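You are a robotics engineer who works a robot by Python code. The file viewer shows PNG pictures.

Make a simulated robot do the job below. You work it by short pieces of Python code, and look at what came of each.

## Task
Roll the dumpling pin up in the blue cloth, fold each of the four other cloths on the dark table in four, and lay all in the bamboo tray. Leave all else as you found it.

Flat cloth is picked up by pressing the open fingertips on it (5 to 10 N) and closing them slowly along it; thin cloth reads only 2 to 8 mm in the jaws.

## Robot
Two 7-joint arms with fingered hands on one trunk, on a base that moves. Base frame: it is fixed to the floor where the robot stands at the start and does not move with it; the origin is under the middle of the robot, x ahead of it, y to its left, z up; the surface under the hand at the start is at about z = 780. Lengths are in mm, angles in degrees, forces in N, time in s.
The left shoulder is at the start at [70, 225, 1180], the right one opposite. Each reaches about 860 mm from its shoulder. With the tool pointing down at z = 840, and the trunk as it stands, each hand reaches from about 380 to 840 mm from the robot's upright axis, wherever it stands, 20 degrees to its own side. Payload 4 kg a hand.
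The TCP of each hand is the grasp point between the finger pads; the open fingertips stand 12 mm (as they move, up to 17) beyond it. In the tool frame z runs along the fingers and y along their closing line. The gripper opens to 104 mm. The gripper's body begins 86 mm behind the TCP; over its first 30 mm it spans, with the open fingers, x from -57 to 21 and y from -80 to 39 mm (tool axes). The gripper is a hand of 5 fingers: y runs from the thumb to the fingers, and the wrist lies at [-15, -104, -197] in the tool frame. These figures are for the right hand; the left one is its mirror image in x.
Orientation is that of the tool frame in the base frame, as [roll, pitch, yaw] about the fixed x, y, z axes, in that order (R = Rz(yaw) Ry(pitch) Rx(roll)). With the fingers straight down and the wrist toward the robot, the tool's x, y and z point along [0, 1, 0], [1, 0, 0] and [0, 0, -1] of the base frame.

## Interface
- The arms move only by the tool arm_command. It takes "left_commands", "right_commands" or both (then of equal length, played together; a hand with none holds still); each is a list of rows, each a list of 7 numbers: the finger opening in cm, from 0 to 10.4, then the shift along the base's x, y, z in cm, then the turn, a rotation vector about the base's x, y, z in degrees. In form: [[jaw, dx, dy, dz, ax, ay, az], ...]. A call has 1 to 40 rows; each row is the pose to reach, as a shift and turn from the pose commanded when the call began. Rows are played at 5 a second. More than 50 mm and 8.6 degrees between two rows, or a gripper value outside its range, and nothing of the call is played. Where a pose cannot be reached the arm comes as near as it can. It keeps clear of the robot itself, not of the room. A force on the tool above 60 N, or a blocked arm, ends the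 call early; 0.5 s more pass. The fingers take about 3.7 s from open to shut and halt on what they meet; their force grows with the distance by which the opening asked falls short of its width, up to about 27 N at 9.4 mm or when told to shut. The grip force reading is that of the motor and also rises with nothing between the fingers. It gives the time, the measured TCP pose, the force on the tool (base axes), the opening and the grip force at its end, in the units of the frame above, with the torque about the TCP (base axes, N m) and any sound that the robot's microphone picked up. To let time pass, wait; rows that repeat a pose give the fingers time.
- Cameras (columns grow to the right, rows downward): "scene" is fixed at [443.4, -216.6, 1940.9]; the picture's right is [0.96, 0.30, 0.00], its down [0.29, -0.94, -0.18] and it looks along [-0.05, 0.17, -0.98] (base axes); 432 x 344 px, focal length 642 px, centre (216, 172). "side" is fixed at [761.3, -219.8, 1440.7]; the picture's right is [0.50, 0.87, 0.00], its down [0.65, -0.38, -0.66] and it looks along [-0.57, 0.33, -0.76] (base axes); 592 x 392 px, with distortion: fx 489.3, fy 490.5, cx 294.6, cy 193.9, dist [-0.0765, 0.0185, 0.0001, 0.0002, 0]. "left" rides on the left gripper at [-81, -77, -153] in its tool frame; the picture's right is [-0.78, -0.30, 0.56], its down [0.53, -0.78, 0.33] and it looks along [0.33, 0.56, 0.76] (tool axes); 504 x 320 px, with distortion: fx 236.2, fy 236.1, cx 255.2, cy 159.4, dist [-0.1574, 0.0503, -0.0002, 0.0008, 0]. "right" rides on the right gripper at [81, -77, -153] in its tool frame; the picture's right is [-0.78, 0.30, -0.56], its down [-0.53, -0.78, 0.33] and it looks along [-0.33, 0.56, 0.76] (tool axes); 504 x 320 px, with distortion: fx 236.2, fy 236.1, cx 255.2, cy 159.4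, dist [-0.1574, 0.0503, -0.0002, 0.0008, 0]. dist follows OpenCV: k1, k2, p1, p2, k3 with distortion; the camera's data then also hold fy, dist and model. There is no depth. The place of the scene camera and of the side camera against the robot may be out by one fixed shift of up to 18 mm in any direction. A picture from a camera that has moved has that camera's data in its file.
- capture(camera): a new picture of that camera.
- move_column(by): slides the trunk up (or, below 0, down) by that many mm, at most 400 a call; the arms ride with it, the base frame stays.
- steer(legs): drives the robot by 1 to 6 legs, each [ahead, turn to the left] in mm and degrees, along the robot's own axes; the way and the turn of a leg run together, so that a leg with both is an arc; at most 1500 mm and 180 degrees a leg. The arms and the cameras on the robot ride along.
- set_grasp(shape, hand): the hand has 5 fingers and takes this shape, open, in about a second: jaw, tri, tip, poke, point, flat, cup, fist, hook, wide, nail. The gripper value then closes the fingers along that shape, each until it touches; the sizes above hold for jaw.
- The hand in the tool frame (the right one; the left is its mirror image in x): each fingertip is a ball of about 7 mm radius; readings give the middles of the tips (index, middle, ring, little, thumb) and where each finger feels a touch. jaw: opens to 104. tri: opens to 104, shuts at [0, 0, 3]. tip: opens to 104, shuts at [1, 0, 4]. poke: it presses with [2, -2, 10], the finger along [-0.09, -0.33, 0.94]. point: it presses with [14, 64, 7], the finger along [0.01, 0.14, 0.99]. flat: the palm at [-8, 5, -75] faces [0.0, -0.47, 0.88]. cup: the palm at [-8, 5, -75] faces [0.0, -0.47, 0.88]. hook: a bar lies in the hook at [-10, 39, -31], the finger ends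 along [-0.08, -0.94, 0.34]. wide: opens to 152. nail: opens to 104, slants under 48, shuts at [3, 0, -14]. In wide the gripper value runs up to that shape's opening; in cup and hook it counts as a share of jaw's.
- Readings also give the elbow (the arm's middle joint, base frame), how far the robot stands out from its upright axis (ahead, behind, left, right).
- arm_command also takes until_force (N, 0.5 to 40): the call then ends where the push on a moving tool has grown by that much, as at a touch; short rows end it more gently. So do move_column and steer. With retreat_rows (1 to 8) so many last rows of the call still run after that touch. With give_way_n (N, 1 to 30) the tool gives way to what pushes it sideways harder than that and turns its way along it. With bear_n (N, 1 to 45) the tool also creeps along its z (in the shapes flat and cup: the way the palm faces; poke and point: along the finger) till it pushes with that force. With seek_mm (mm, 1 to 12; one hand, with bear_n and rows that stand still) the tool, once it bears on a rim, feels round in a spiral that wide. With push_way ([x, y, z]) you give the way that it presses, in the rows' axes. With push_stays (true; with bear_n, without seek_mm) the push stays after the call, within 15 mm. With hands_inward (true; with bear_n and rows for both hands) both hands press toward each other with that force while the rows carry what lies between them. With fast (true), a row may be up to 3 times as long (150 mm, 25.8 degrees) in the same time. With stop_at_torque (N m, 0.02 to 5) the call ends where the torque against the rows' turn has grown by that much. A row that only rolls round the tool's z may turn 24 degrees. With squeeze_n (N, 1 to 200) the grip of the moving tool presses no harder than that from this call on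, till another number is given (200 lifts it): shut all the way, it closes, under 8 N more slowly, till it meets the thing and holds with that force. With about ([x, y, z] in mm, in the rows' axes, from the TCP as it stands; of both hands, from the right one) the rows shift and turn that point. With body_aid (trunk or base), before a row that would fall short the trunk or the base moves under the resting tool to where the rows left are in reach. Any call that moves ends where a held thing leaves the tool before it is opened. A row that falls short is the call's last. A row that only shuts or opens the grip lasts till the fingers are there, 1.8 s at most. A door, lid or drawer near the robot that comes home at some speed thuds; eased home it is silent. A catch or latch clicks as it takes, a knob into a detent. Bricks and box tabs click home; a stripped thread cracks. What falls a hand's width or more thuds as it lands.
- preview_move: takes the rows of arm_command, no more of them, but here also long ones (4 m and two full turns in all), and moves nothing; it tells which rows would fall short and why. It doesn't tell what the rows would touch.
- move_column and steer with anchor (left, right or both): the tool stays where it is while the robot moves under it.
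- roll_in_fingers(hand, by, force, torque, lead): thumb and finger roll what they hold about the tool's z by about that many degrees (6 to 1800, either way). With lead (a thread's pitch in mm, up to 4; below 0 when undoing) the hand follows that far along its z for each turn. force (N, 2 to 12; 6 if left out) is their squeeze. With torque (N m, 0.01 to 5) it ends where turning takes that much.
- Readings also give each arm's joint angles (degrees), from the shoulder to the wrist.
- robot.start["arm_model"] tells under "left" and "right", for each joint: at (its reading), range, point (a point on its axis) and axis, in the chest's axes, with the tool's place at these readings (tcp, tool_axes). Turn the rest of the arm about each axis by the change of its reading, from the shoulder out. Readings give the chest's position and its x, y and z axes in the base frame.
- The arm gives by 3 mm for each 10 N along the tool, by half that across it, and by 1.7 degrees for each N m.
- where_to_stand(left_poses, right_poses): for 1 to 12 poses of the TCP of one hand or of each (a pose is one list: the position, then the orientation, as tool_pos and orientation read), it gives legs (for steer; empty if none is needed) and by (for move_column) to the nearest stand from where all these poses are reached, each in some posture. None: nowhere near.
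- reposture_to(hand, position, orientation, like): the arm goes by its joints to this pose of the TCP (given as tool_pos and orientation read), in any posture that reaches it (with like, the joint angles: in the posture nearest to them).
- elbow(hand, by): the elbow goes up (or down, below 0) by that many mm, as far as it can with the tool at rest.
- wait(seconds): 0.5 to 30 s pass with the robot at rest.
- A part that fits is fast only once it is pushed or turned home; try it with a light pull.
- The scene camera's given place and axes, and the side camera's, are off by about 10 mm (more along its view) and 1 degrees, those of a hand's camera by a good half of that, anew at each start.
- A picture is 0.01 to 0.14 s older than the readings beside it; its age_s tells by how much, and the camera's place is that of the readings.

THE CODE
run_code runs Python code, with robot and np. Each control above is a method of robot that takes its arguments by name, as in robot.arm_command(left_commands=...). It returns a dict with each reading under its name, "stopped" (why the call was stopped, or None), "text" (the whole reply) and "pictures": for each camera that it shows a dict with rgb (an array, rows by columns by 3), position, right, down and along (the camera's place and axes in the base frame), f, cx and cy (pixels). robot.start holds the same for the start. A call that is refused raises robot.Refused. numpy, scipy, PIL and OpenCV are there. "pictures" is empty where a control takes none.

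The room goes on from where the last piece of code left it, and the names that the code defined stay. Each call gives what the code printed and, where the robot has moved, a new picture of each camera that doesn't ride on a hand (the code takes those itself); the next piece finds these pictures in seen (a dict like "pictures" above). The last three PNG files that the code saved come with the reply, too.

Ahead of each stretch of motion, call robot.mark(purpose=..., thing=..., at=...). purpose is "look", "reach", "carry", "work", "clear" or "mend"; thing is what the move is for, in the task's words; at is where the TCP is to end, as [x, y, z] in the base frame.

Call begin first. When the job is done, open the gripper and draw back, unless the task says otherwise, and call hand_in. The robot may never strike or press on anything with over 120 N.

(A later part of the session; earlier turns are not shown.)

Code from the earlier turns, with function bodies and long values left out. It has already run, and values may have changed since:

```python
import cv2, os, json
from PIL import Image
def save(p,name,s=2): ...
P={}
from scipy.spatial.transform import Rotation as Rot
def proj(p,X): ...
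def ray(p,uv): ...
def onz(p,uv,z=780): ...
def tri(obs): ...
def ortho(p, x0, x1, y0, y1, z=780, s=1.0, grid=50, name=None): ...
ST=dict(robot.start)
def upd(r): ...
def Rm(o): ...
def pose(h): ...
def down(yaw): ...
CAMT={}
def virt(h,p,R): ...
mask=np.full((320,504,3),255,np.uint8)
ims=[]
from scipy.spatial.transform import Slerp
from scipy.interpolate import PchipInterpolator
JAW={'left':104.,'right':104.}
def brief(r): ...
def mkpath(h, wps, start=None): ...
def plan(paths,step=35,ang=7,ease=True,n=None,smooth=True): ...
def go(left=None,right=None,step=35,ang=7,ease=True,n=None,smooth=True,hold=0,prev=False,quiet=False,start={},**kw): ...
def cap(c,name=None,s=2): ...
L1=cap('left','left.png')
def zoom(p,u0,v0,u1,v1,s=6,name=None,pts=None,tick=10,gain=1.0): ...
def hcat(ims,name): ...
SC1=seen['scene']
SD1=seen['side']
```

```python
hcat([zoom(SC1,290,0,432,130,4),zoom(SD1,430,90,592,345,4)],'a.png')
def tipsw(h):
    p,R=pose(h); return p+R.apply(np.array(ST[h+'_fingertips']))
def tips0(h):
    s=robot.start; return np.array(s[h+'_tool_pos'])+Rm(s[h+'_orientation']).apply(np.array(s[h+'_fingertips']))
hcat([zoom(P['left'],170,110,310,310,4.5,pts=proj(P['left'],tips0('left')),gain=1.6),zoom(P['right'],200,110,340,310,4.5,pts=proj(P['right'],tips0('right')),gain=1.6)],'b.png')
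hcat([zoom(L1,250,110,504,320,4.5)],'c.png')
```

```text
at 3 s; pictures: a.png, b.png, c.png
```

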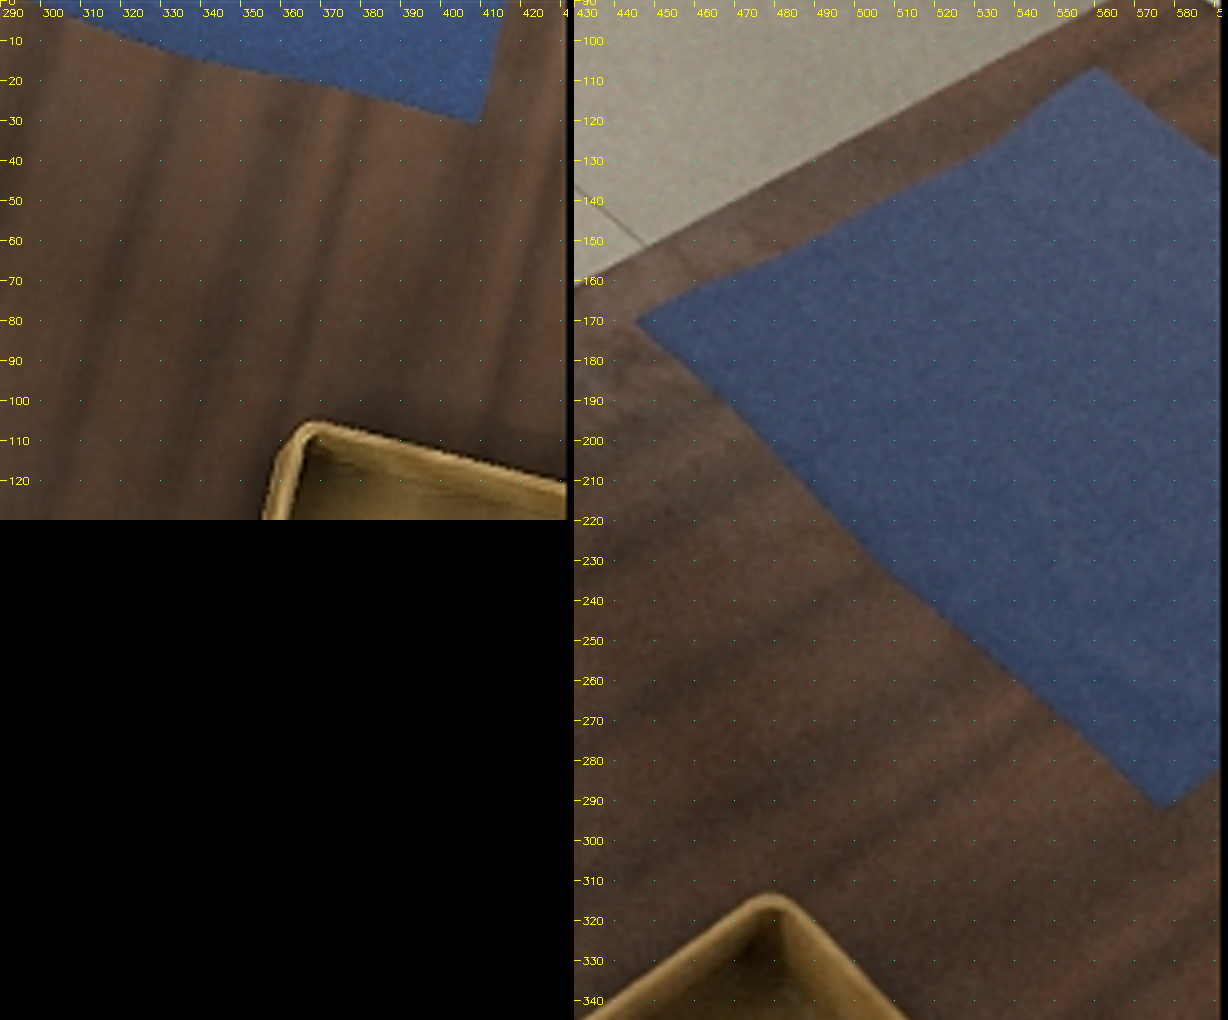

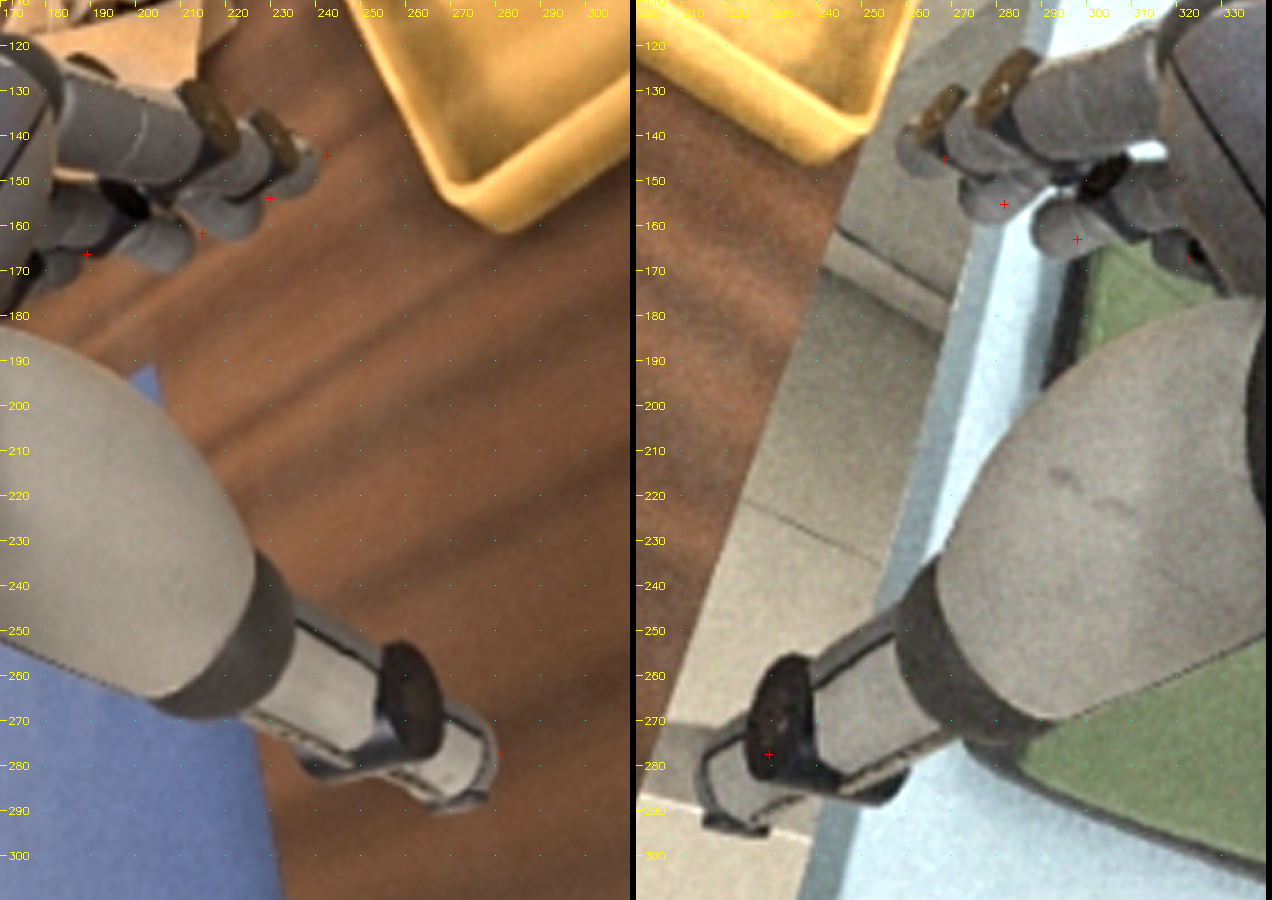

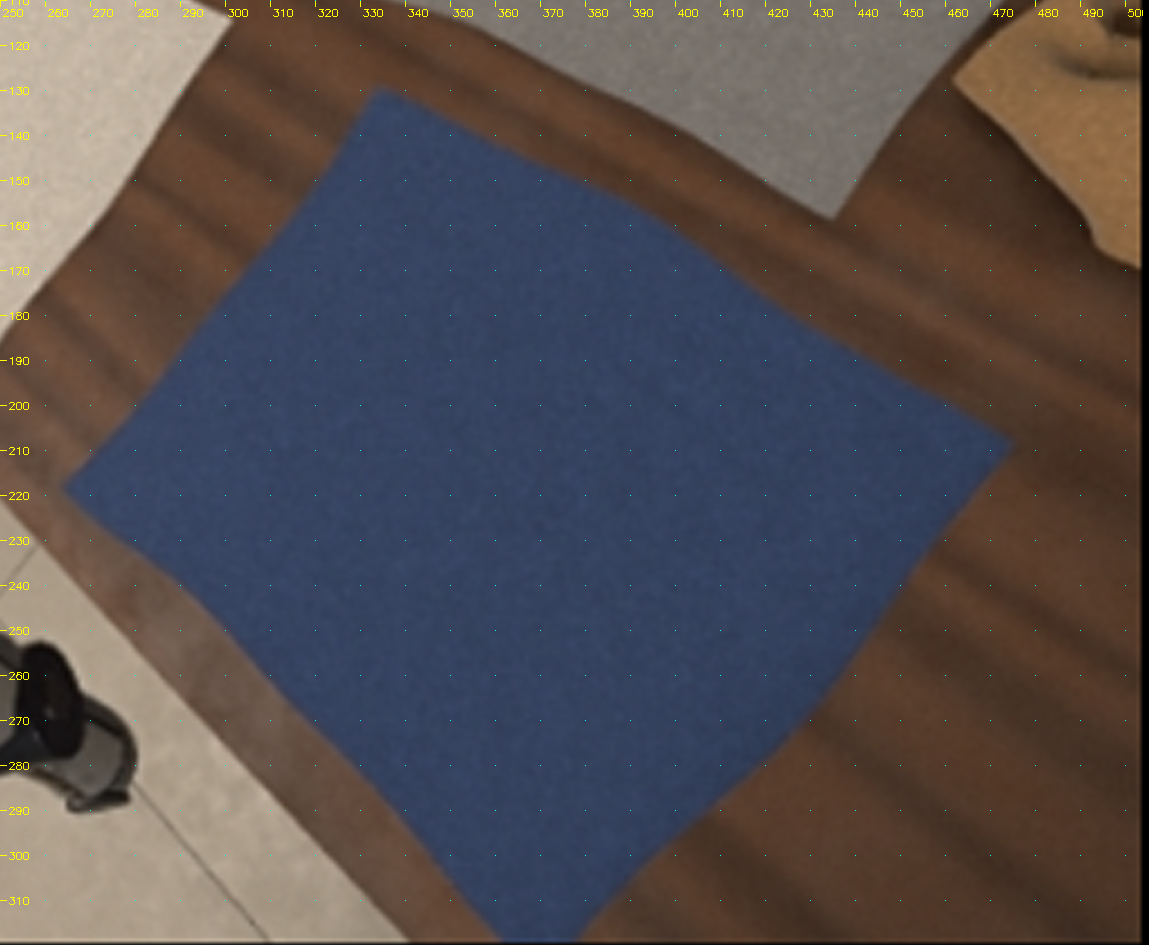

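```python
from scipy.optimize import least_squares
CAL={c:np.zeros(6) for c in('left','right','scene','side')}
def corr(p,d):
    q=dict(p); B=np.stack([p['right'],p['down'],p['along']],1)
    q['position']=p['position']+B@d[:3]
    B2=B@Rot.from_rotvec(np.radians(d[3:])).as_matrix()
    q['right'],q['down'],q['along']=B2.T; return q
VIEWS={'sc':('scene',SC1),'sd':('side',SD1),'l0':('left',P['left']),'r0':('right',P['right']),'l1':('left',L1)}
PTS={ # name:(on table?, obs)
'pinL':(0,{'sc':(243,117),'sd':(350.5,238.5),'l0':(397,259)}),
'pinR':(0,{'sc':(218,256.5),'sd':(213.5,329),'r0':(134.5,210.5)}),
'postFL':(0,{'sc':(250.7,148.5),'sd':(333.3,267.8),'l0':(424,214.7)}),
'postFR':(0,{'sc':(236,228.5),'sd':(254,321.5),'r0':(101.5,177)}),
'bNL':(0,{'sc':(221,138.5),'sd':(317.5,245.3),'l0':(450.5,266)}),
'bFL':(0,{'sc':(259,145.3),'sd':(344,276),'l0':(406,213.5)}),
'bNR':(0,{'sc':(203,231.5),'sd':(227.5,305),'r0':(89.5,226)}),
'bFR':(0,{'sc':(242,238.5),'sd':(253.5,340),'r0':(115.5,176.5)}),
'trayNL':(0,{'sc':(367.5,107.5),'sd':(479,315.5),'l0':(271.5,152.5)}),
'blueFR':(1,{'sc':(409.5,31),'sd':(577.5,292.5),'l0':(204,190.5),'l1':(475.5,208)}),
'blueNL':(1,{'sd':(560.5,106),'l1':(263.5,218)}),
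'greyFR':(1,{'l0':(158.5,113.5)}),
}
del PTS['greyFR']
KNOWN=[('l0',tips0('left')[i],uv,1.5) for i,uv in enumerate([(233.5,146.5),(221,156),(205.5,163),(180.5,167.5)])]+[('l0',tips0('left')[4],(269,277),4)]
KNOWN+=[('r0',tips0('right')[i],uv,1.5) for i,uv in enumerate([(265.5,142),(279,152),(295.5,160),(322,164)])]+[('r0',tips0('right')[4],(225,281),4)]
def BA(zt=780,zs=3):
    names=list(PTS); cams=list(CAL)
    X0=[tri([(VIEWS[v][1],uv) for v,uv in PTS[n][1].items()])[0] for n in names]
    def res(x):
        C={c:x[6*i:6*i+6] for i,c in enumerate(cams)}; z=x[24]; X=x[25:].reshape(-1,3); r=[]
        V={v:corr(p,C[c]) for v,(c,p) in VIEWS.items()}
        for c in cams:
            s=(5,.55) if c in('left','right') else (12,1)
            r+=list(C[c][:3]/s[0])+list(C[c][3:]/s[1])
        r.append((z-zt)/zs)
        for n,Xi in zip(names,X):
            if PTS[n][0]: r.append((Xi[2]-z-1)/1)
            for v,uv in PTS[n][1].items(): r+=list((proj(V[v],Xi)-uv)/0.8)
        for v,Xk,uv,s in KNOWN: r+=list((proj(V[v],Xk)-uv)/s)
        return np.array(r)
    s=least_squares(res,np.r_[np.zeros(24),zt,np.ravel(X0)],loss='soft_l1')
    for i,c in enumerate(cams): CAL[c]=s.x[6*i:6*i+6]; print(c,CAL[c].round(2))
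    print('table',s.x[24].round(1),'cost',s.cost,len(s.fun))
    out={n:X for n,X in zip(names,s.x[25:].reshape(-1,3))}
    for n in names: print(n,out[n].round(1),[tuple((proj(corr(VIEWS[v][1],CAL[VIEWS[v][0]]),out[n])-uv).round(1)) for v,uv in PTS[n][1].items()])
    return out
np.set_printoptions(suppress=True,legacy='1.25')
XP=BA()
def cc(c,p): return corr(p,CAL[c])
ortho(cc('left',L1),280,1080,250,1350,s=1.1,grid=50,name='a.png');
ortho(cc('right',P['right']),280,1100,-600,250,s=1.,grid=50,name='b.png');
```

```text
left [ 7.21 -1.63 -4.37 -0.09  0.56  0.03]
right [ 2.54  2.74  6.61 -0.07  0.18  0.02]
scene [ 8.33  5.95 24.56 -0.55  0.54  0.08]
side [ 4.97 -2.45 -2.4  -0.65 -0.03  0.75]
table 779.1 cost 9.084521164285302 113
pinL [423.   78.6 814.2] [(0.4, 0.1), (-0.7, -0.1), (-0.3, 0.2)]
pinR [ 450.8 -168.5  810.4] [(-0.4, -0.0), (0.1, 0.0), (0.1, -0.1)]
postFL [451.5  29.3 808.4] [(0.1, 0.1), (-0.0, -0.0), (-0.0, 0.1)]
postFR [ 467.4 -113.9  806.8] [(0.1, 0.4), (0.2, -0.2), (-0.1, 0.1)]
bNL [395.7  35.4 793.3] [(0.4, -0.4), (-0.7, 0.1), (-0.1, 0.0)]
bFL [463.7  43.2 789.8] [(-0.1, 0.1), (0.6, 0.0), (0.2, 0.0)]
bNR [ 413.5 -132.6  784.7] [(0.2, -0.3), (-0.0, -0.0), (0.1, 0.1)]
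bFR [ 482.5 -124.9  785.6] [(-0.0, -0.0), (-0.1, 0.1), (-0.1, -0.1)]
trayNL [627.4 158.3 819. ] [(-0.3, 0.3), (0.8, -0.2), (0.4, -0.0)]
blueFR [671.3 339.  780. ] [(-0.2, -0.3), (-0.3, 0.1), (-0.4, -0.1), (0.2, -0.3)]
blueNL [355.4 679.1 780.1] [(0.2, 0.2), (-0.2, 0.4)]
at 3 s; pictures: a.png, b.png
```

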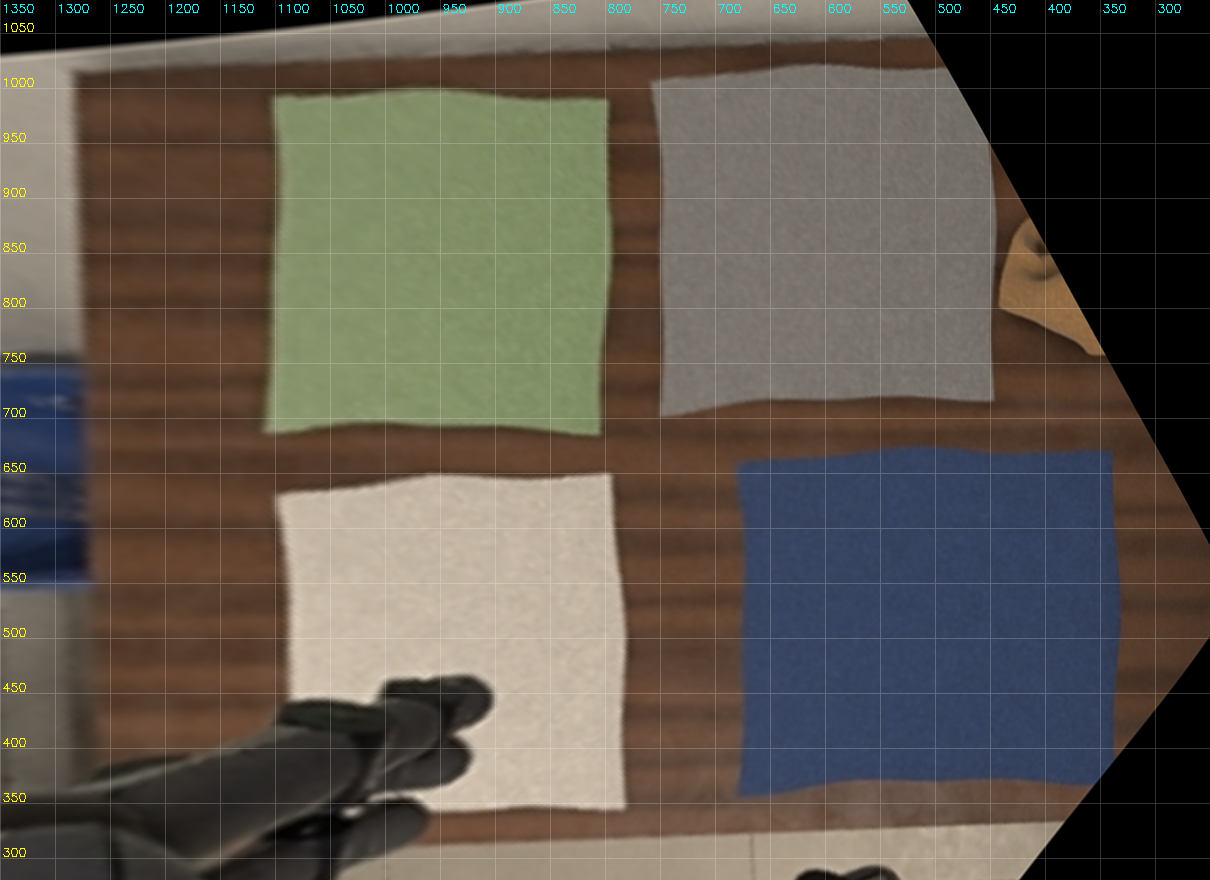

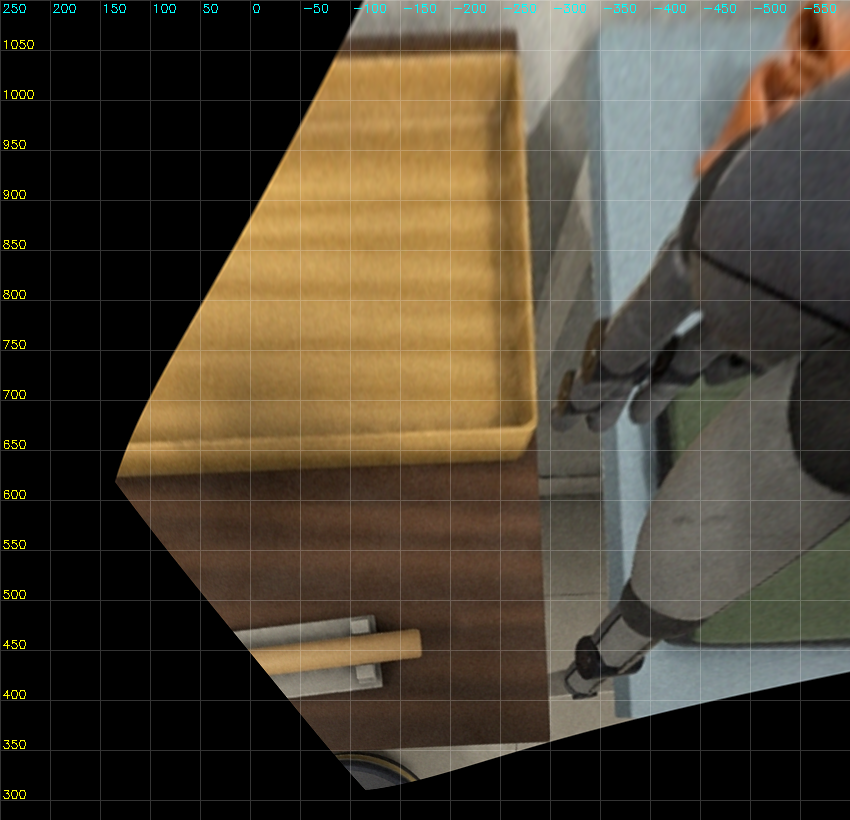

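```python
robot.mark(purpose='reach',thing='dumpling pin',at=[436,-38,811])
go(right=[((446,-110,925),down(94),75),((436,-38,865),down(96.4),56)],
   left=[((478,340,1090),down(112)),((475,270,1040),down(85))],step=40,ang=8)
R2=cap('right');L2=cap('left')
pin=np.array([XP['pinL'],XP['pinR']]);pin[:,2]=811
line=np.linspace(pin[0],pin[1],11)
zoom(cc('right',R2),0,0,504,320,2.2,'a.png',pts=proj(cc('right',R2),line),tick=20)
save(L2,'left.png')
```

```text
t=5.4 stopped=None
 L [476.0, 269.2, 1040.2] [179.9, 0.0, 84.9] F=[0.2, 0.7, 0.2] open=103.8 grip=0.1
 R [436.1, -37.7, 864.4] [180.0, 0.2, 96.3] F=[0.6, 1.5, 0.2] open=53.1 grip=0.1
  left joints allow a turn about the tool's z of: [210.0, -140.0]
  right joints allow a turn about the tool's z of: [20.0, -250.0]
at 5 s; pictures: scene, side, a.png, left.png
```

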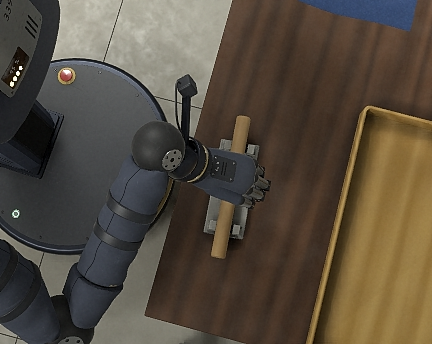

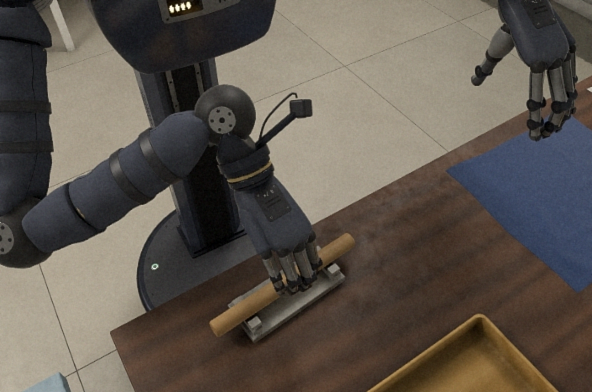

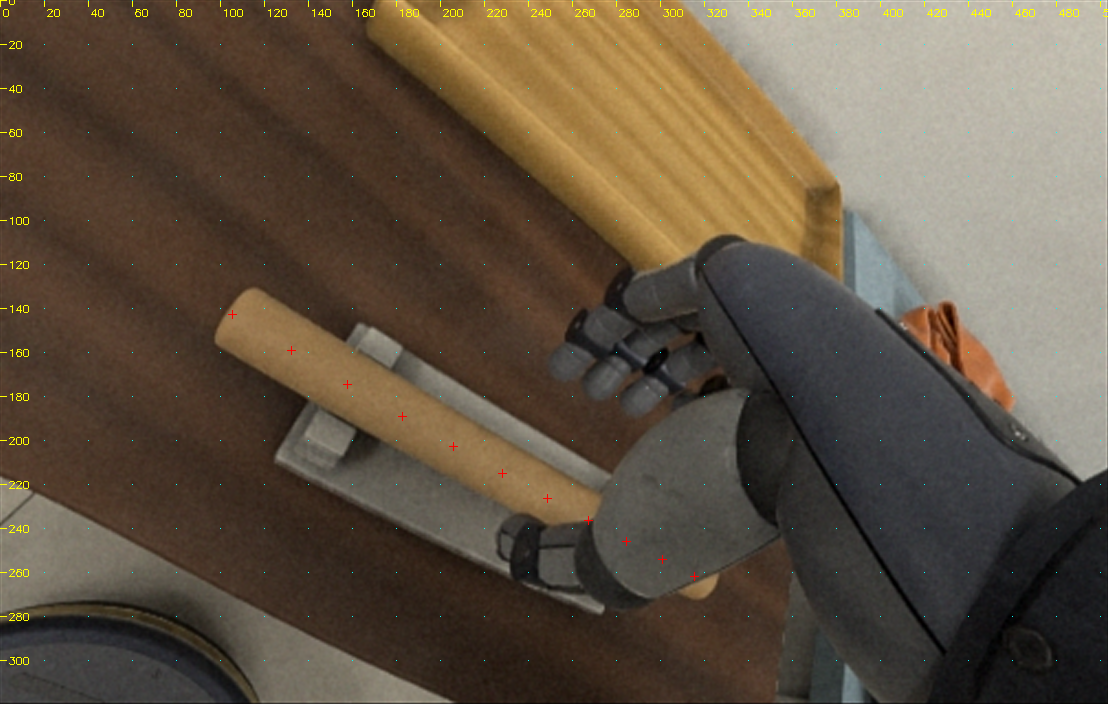

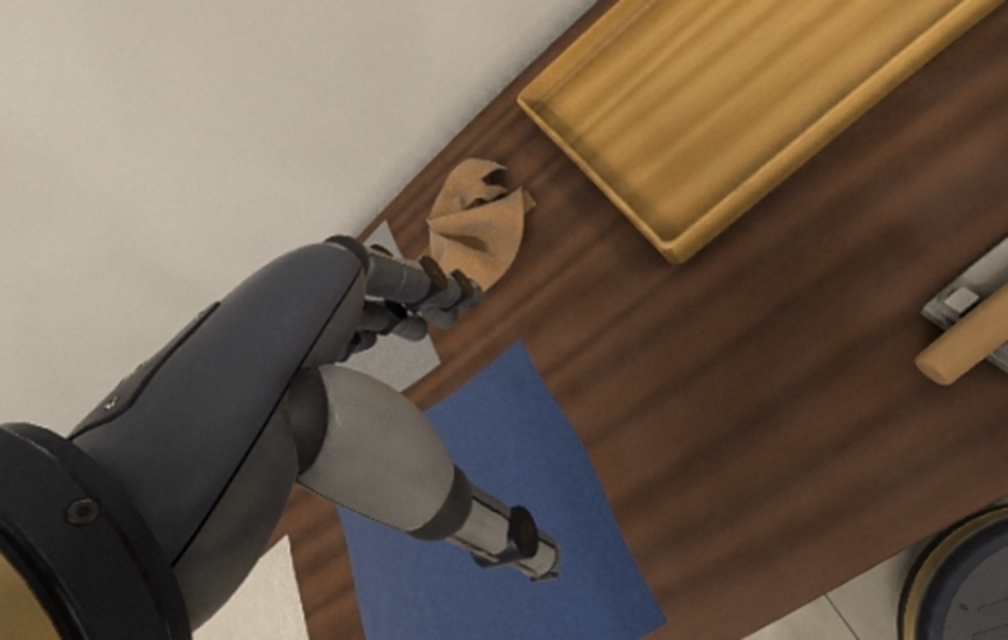

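```python
go(right=[((436,-38,811),down(96.4),50)],step=20)
go(right=[(None,None,0)],squeeze_n=14,hold=2)
print(ST['right_fingertips'])
robot.mark(purpose='carry',thing='dumpling pin',at=[470,-110,940])
go(right=[((436,-38,860),down(96.4)),((470,-110,940),down(93))],step=28)
R3=cap('right','right.png')
```

```text
t=6.6 stopped=None
 L [475.7, 269.9, 1040.4] [179.9, 0.1, 85.1] F=[0.3, 1.4, 0.4] open=103.8 grip=0.1
 R [435.7, -38.1, 811.9] [180.0, -0.3, 96.4] F=[-1.4, 0.5, 1.6] open=49.5 grip=0.1
  right joints allow a turn about the tool's z of: [30.0, -250.0]
t=8.8 stopped=None
 L [475.8, 269.9, 1040.2] [179.9, 0.1, 85.1] F=[0.2, 1.5, 0.6] open=103.8 grip=0.1
 R [436.0, -38.3, 811.9] [180.0, -0.2, 96.4] F=[-0.9, 0.9, 1.2] open=17.1 grip=14.1
  right joints allow a turn about the tool's z of: [30.0, -250.0]
  right_touch: [[6.0, 11.1, 1.7], [-11.2, 10.4, 1.4], [-27.2, 9.5, -1.2], [-42.6, 7.9, -9.3], [1.7, -12.5, 0.8]]
[[5.5, 15.6, 4.6], [-10.6, 15.7, 4.1], [-27.1, 15.7, -0.2], [-43.6, 11.3, -12.3], [1.1, -17.5, 2.9]]
t=10.7 stopped=None
 L [475.8, 269.8, 1040.3] [179.9, 0.1, 85.1] F=[-0.3, 0.7, -0.1] open=103.8 grip=0.1
 R [470.1, -110.0, 939.9] [179.9, -0.3, 93.2] F=[-2.7, 2.2, -3.1] open=17.1 grip=13.9
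  right joints allow a turn about the tool's z of: [90.0, -240.0]
  right_touch: [[6.2, 11.1, 2.0], [-11.3, 9.3, 1.6], [-26.7, 9.5, -0.4], [-41.4, 7.1, -8.6], [1.1, -12.1, 0.8]]
at 11 s; pictures: scene, side, right.png
```

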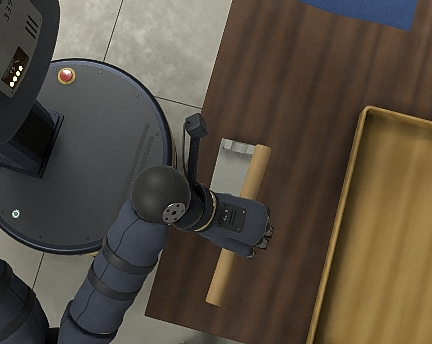

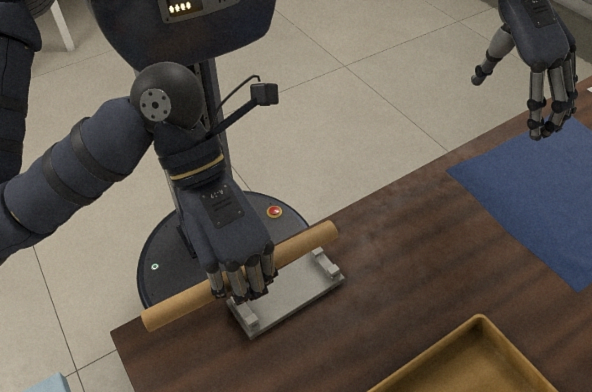

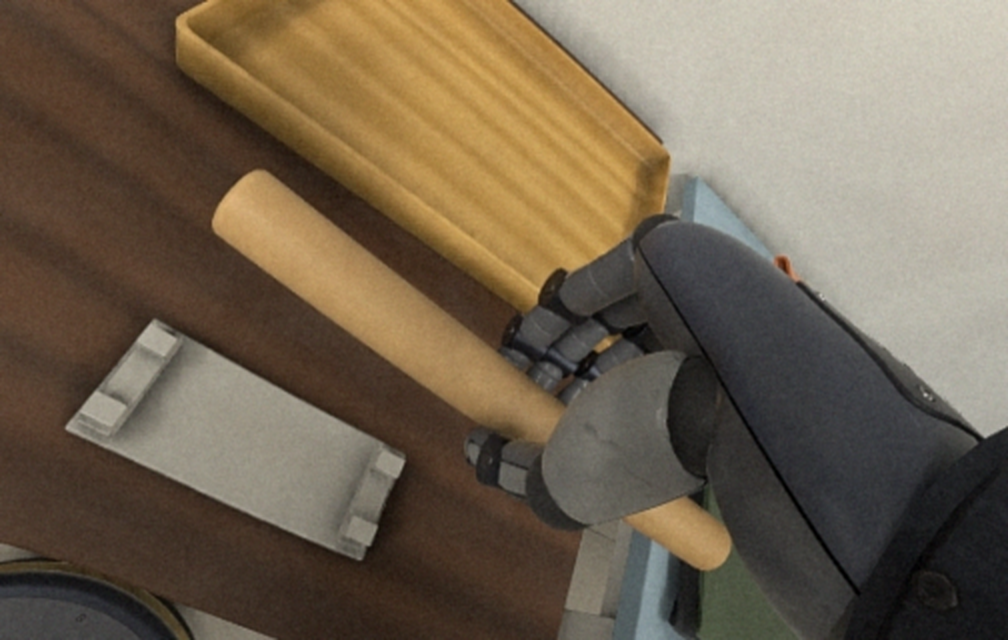

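```python
print(onz(cc('side',SD1),[(70,50),(5,75),(545,50),(590,70)],0).round())
robot.mark(purpose='carry',thing='dumpling pin',at=[415,400,940])
r=upd(robot.steer(legs=[[0,97],[497,0],[0,-95]]))
brief(r);print(r['robot x, y, heading'],r['chest position'],r['chest axes'])
L3=cap('left','left.png');R3=cap('right','right.png')
ortho(cc('left',L3),280,1080,150,900,s=1.1,grid=50,name='a.png');
```

```text
[[-1786.  -126.     0.]
 [-1746.  -473.     0.]
 [ -478.  2036.     0.]
 [ -239.  2100.     0.]]
t=22.3 stopped=None
 L [420.1, 771.3, 1040.6] [179.9, 0.1, 85.2] F=[1.4, 0.5, -0.9] open=103.8 grip=0.1
 R [415.1, 391.4, 940.0] [179.8, 0.1, 93.3] F=[0.9, -1.6, -1.6] open=2.1 grip=14.4
  right_touch: [[8.7, 18.0, -48.7], -, [-28.4, 9.6, -1.4], [-38.0, 4.6, -10.8], [-3.9, -7.9, -20.3]]
[-54.3, 498.7, 0.0] [-54.6, 500.5, 1180.3] [[1.0, 0.002, -0.0002], [-0.002, 1.0, -0.0002], [0.0002, 0.0002, 1.0]]
at 22 s; pictures: scene, side, left.png, right.png, a.png
```

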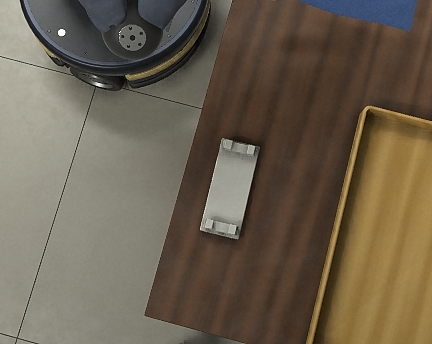

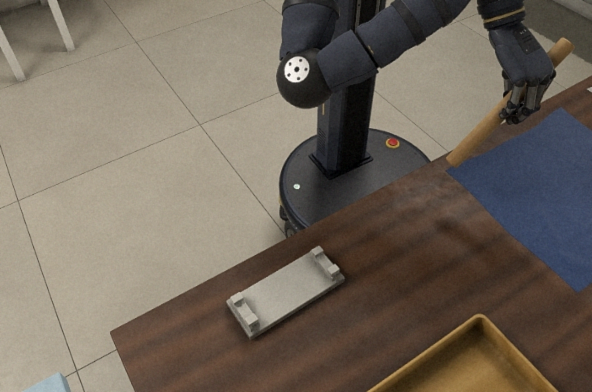

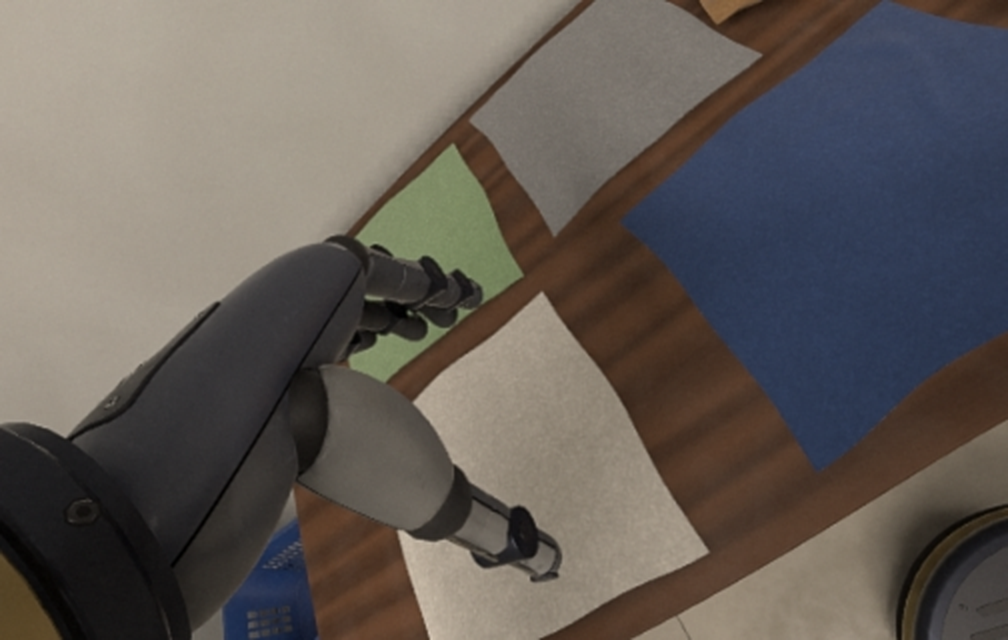

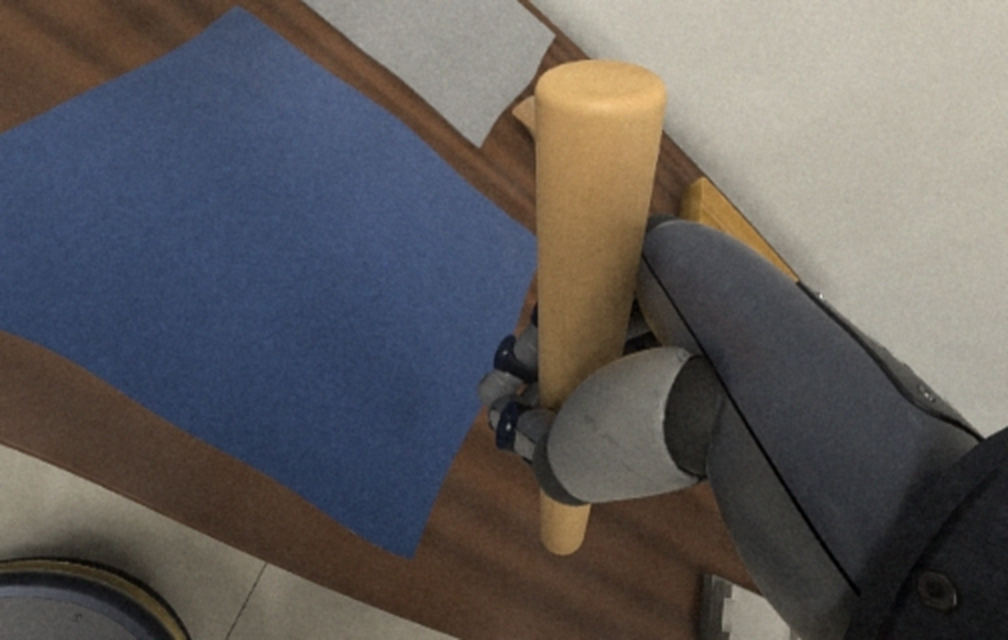

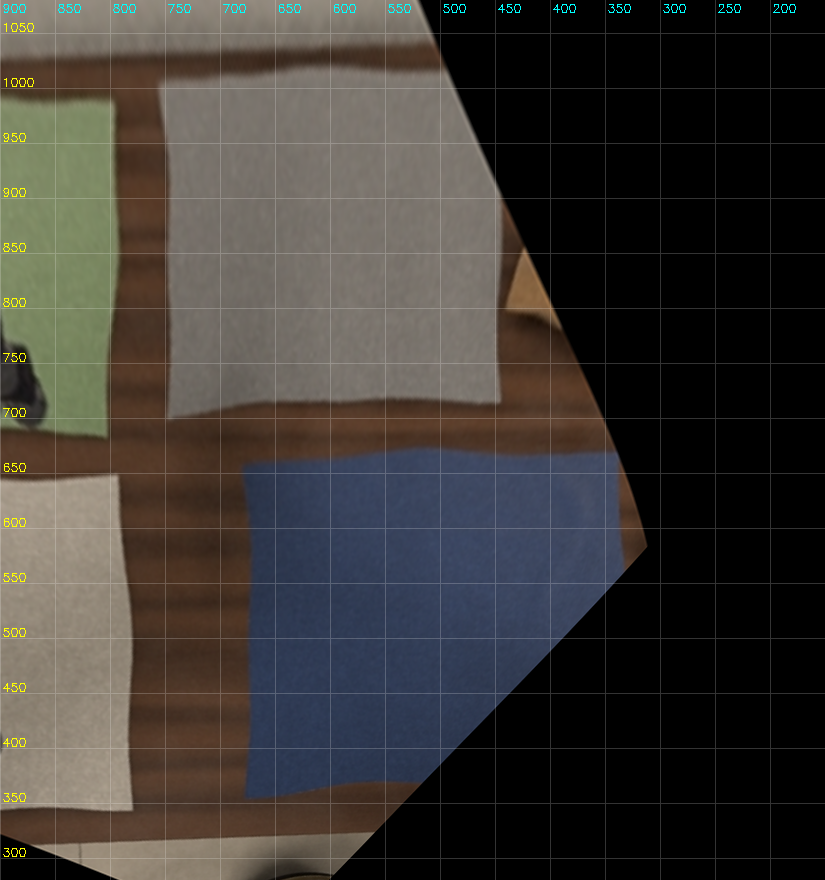

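```python
SD3=seen['side']
hcat([zoom(SD3,430,20,592,190,5,gain=1.3),zoom(R3,230,10,370,300,3,gain=1.3)],'a.png')
print(ST['right_fingertips'])
for a,b in [((300.5,43),(565,44)),((281,268),(454,162))]:
    X,e=tri([(cc('right',R3),a),(cc('side',SD3),b)]); p,R=pose('right'); print(X.round(1),e,R.inv().apply(X-p).round(1))
```

```text
[[5.7, 5.4, 2.9], [-10.8, 4.3, 3.4], [-27.9, 14.7, -0.2], [-41.7, 9.2, -12.5], [-2.0, -2.4, 0.4]]
[ 424.6  448.9 1045.4] [array([-0.4,  4. ]), array([ 1. , -0.6])] [  56.6   13.2 -105.4]
[407.7 290.3 862.9] [array([-0.6, -3.7]), array([-2.3, -1.1])] [-100.4  -13.5   77.3]
at 22 s; pictures: a.png
```

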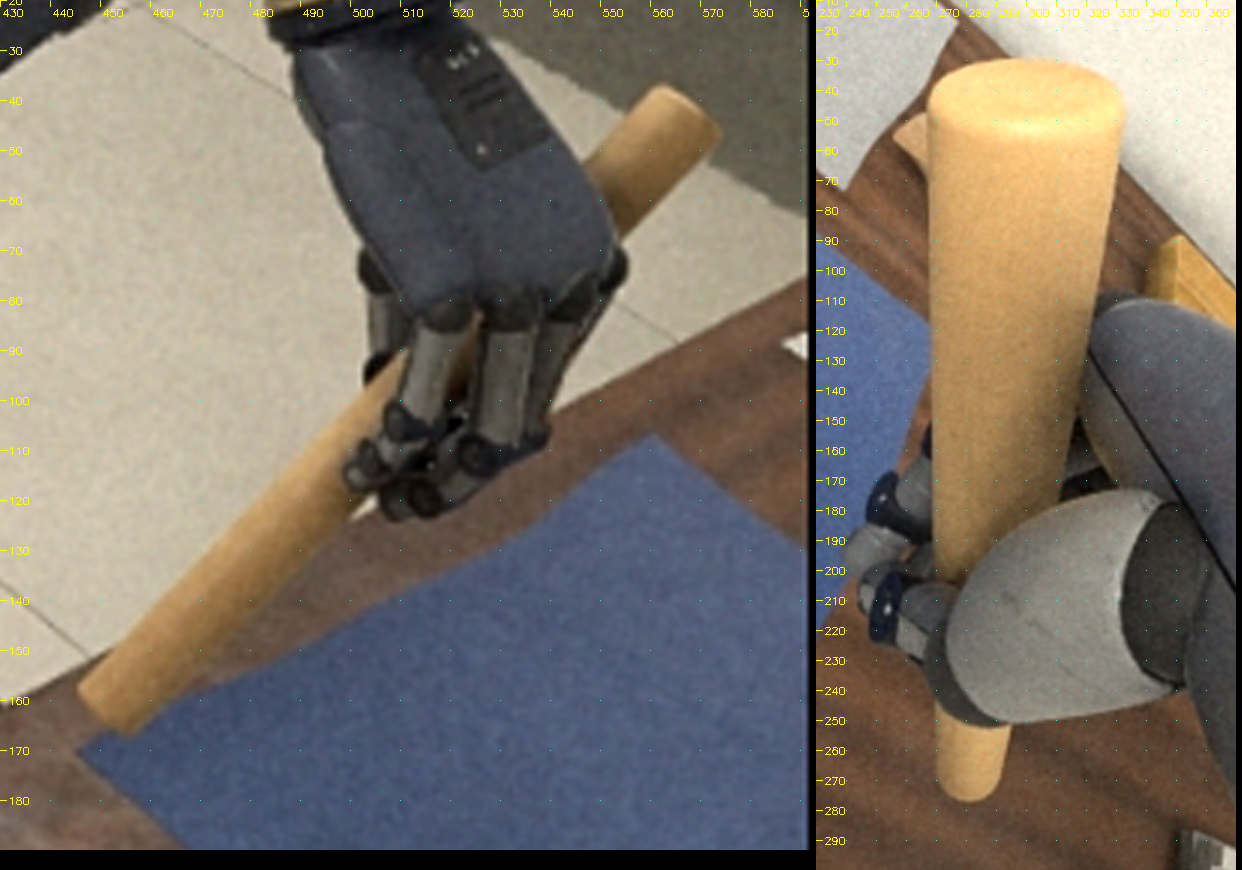

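```python
A_=np.array([56.6,13.2,-105.4]);B_=np.array([-100.4,-13.5,77.3]);d_=(A_-B_)/np.linalg.norm(A_-B_)
B_=(A_+B_)/2-d_*124
def Rpin(incl,yaw=1.2):
    R=down(90); d=R.apply(d_); az=np.degrees(np.arctan2(d[1],d[0])); el=np.degrees(np.arcsin(d[2]))
    R=Rot.from_euler('z',90-az,degrees=True)*R
    return Rot.from_euler('z',yaw,degrees=True)*Rot.from_euler('x',incl-el,degrees=True)*R
R1=Rpin(29); Bw=np.array([456,384,780+2+12.5*np.cos(np.radians(29))+3])
p1=Bw-R1.apply(B_); print(p1,R1.as_euler('xyz',degrees=True))
wl=[((470,740,1020),down(70)),((480,730,1000),down(62))]
wr=[(p1+[0,-10,35],R1),(p1,R1)]
go(right=wr,left=wl,prev=True)
robot.mark(purpose='carry',thing='dumpling pin',at=p1.round().tolist())
go(right=wr,left=wl,step=18,ang=5)
L4=cap('left','left.png');R4=cap('right','right.png')
```

```text
[449.88038429 507.88599612 835.4746826 ] [-176.52271811   19.628642    101.45329734]
6 rows: every row is in reach
t=25.1 stopped=None
 L [479.8, 730.0, 999.8] [179.9, 0.0, 61.9] F=[0.4, 1.2, -0.6] open=103.8 grip=0.0
 R [450.0, 508.0, 835.3] [-176.5, 19.6, 101.5] F=[0.0, -0.2, -0.4] open=1.8 grip=14.2
  left joints allow a turn about the tool's z of: [180.0, -150.0]
  right joints allow a turn about the tool's z of: [90.0, -160.0]
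  right_touch: [[9.7, 18.1, -49.4], -, [-28.2, 10.3, -0.6], [-39.1, 6.1, -9.5], [-3.8, -7.2, -20.9]]
at 25 s; pictures: scene, side, left.png, right.png
```

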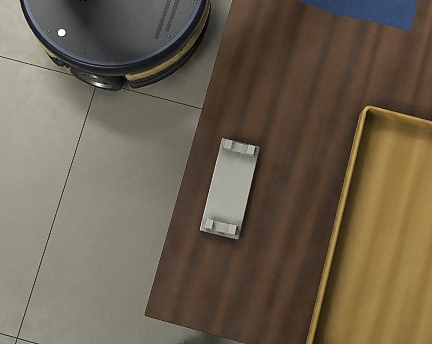

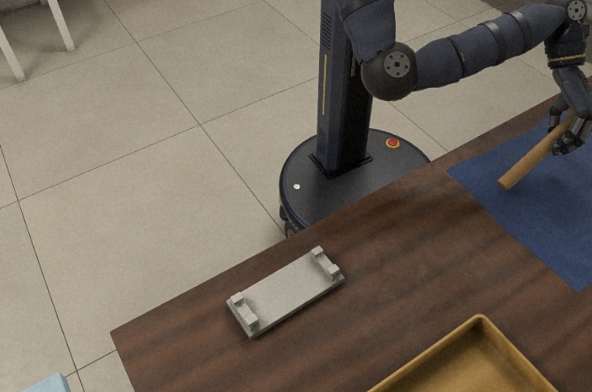

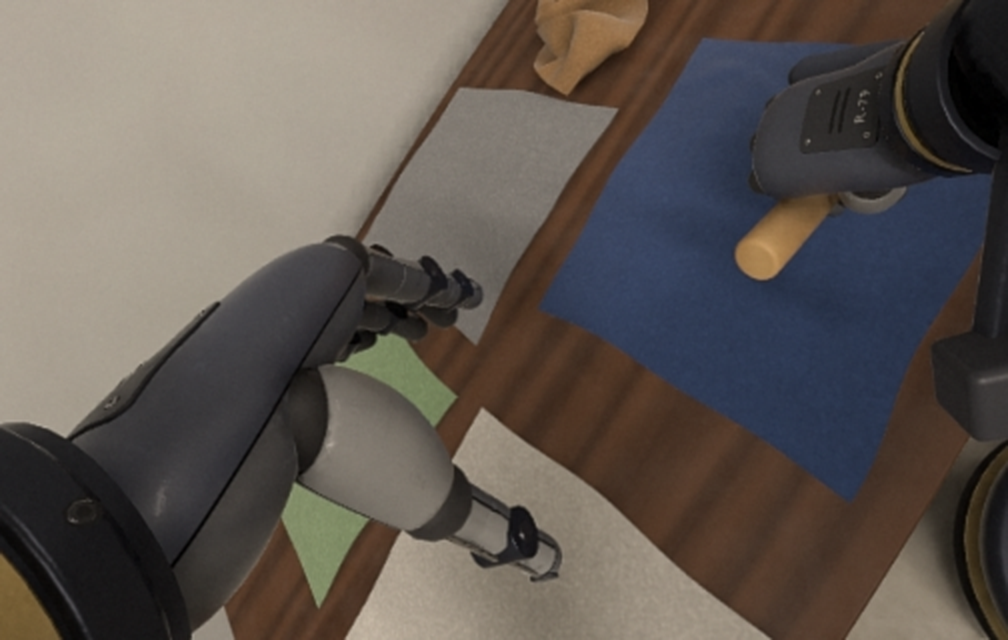

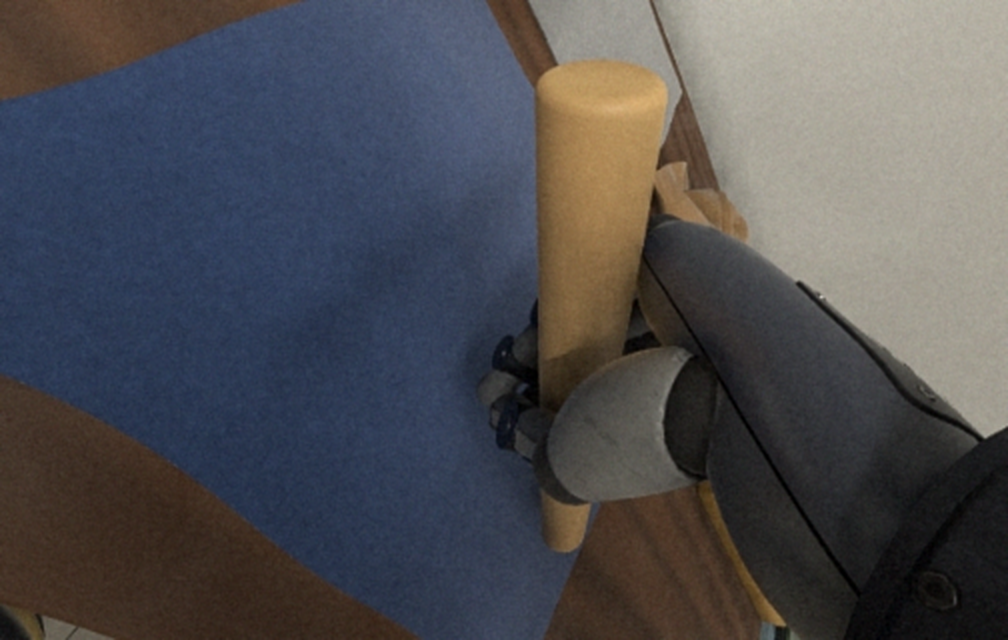

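```python
robot.mark(purpose='mend',thing='dumpling pin',at=[453,510,795])
JAW['right']=2
Rmid=Slerp([0,1],Rot.concatenate([R1,down(91.2)]))(0.15)
go(right=[((450.5,508,830),Rmid,11),((453,510,796),down(91.2),12)],step=6,ang=4,ease=False)
L4=cap('left','left.png');R4=cap('right','right.png')
```

```text
t=27.2 stopped=None
 L [479.7, 730.2, 999.9] [179.9, 0.0, 61.9] F=[0.4, 1.3, 0.1] open=103.8 grip=0.1
 R [452.5, 510.1, 795.9] [179.9, -0.1, 91.2] F=[0.2, -1.2, 0.0] open=11.7 grip=0.0
  right joints allow a turn about the tool's z of: [50.0, -220.0]
  right_touch: [[7.3, 15.4, -16.7], -, -, [-41.0, 10.4, -13.4], [-3.5, -9.0, -12.2]]
at 27 s; pictures: scene, side, left.png, right.png
```

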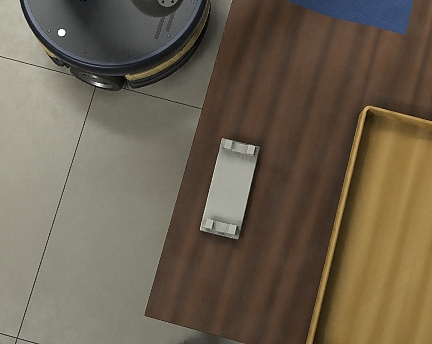

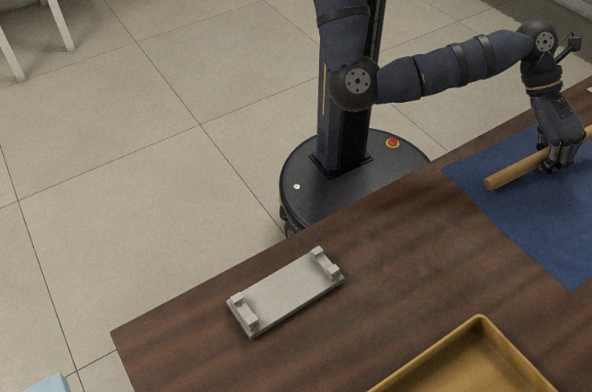

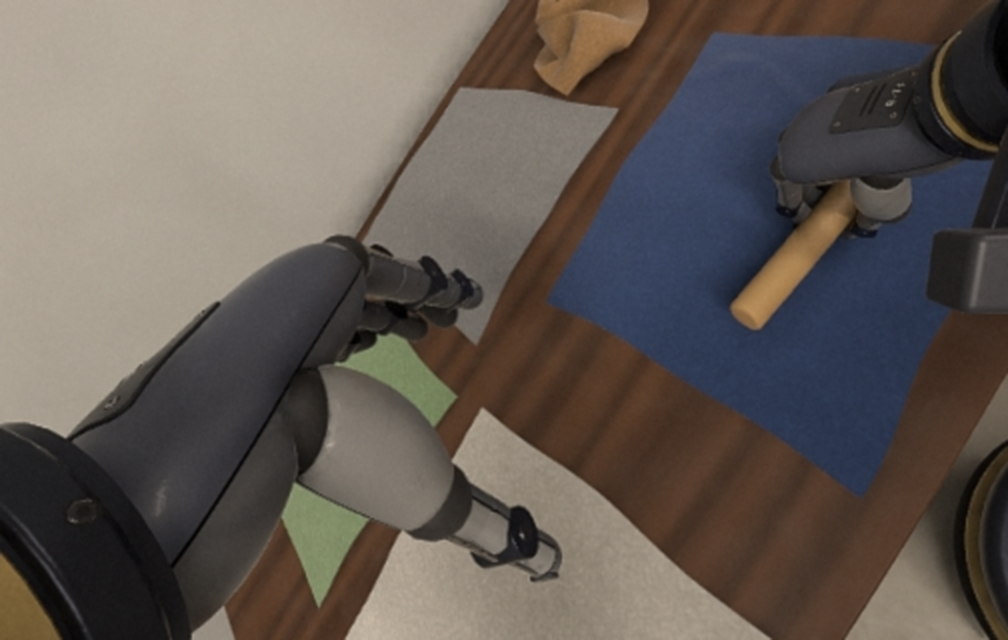

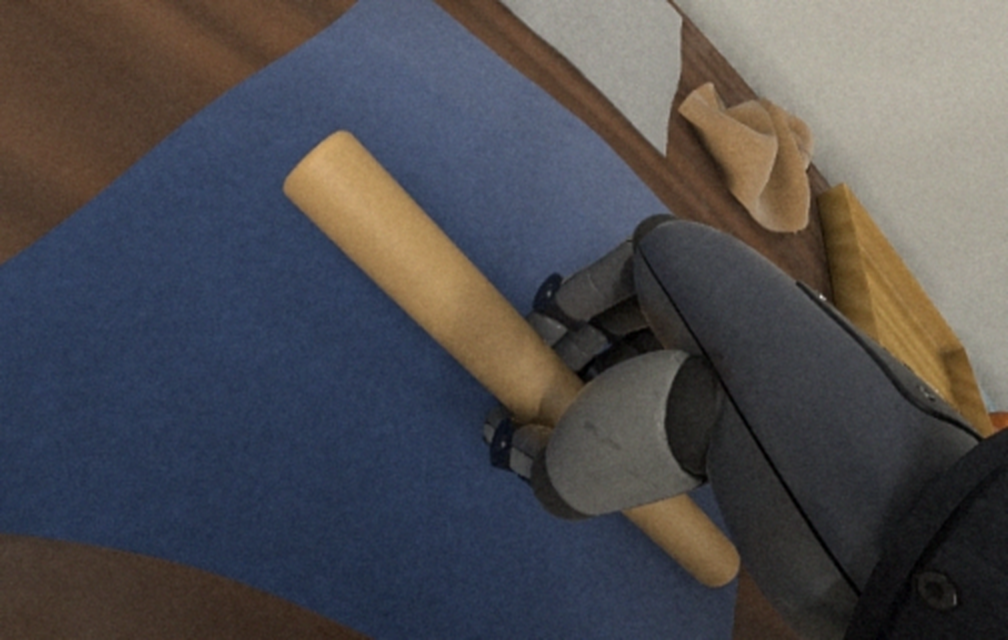

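```python
SD4=seen['side']
for obs in [[(cc('left',L4),(373,158)),(cc('right',R4),(157,79))],[(cc('right',R4),(361,285)),(cc('side',SD4),(488,185))]]:
    X,e=tri(obs);print(X.round(1),e)
hcat([ortho(cc('left',L4),300,720,280,720,s=1.4),ortho(cc('side',SD4),300,720,280,720,s=1.4)],'a.png')
```

```text
[463.4 610.9 833.6] [array([-0.1, -0.4]), array([-1. ,  0.2])]
[440.4 364.5 794.3] [array([-0.8, -3.9]), array([-1.8, -1.2])]
at 27 s; pictures: a.png
```

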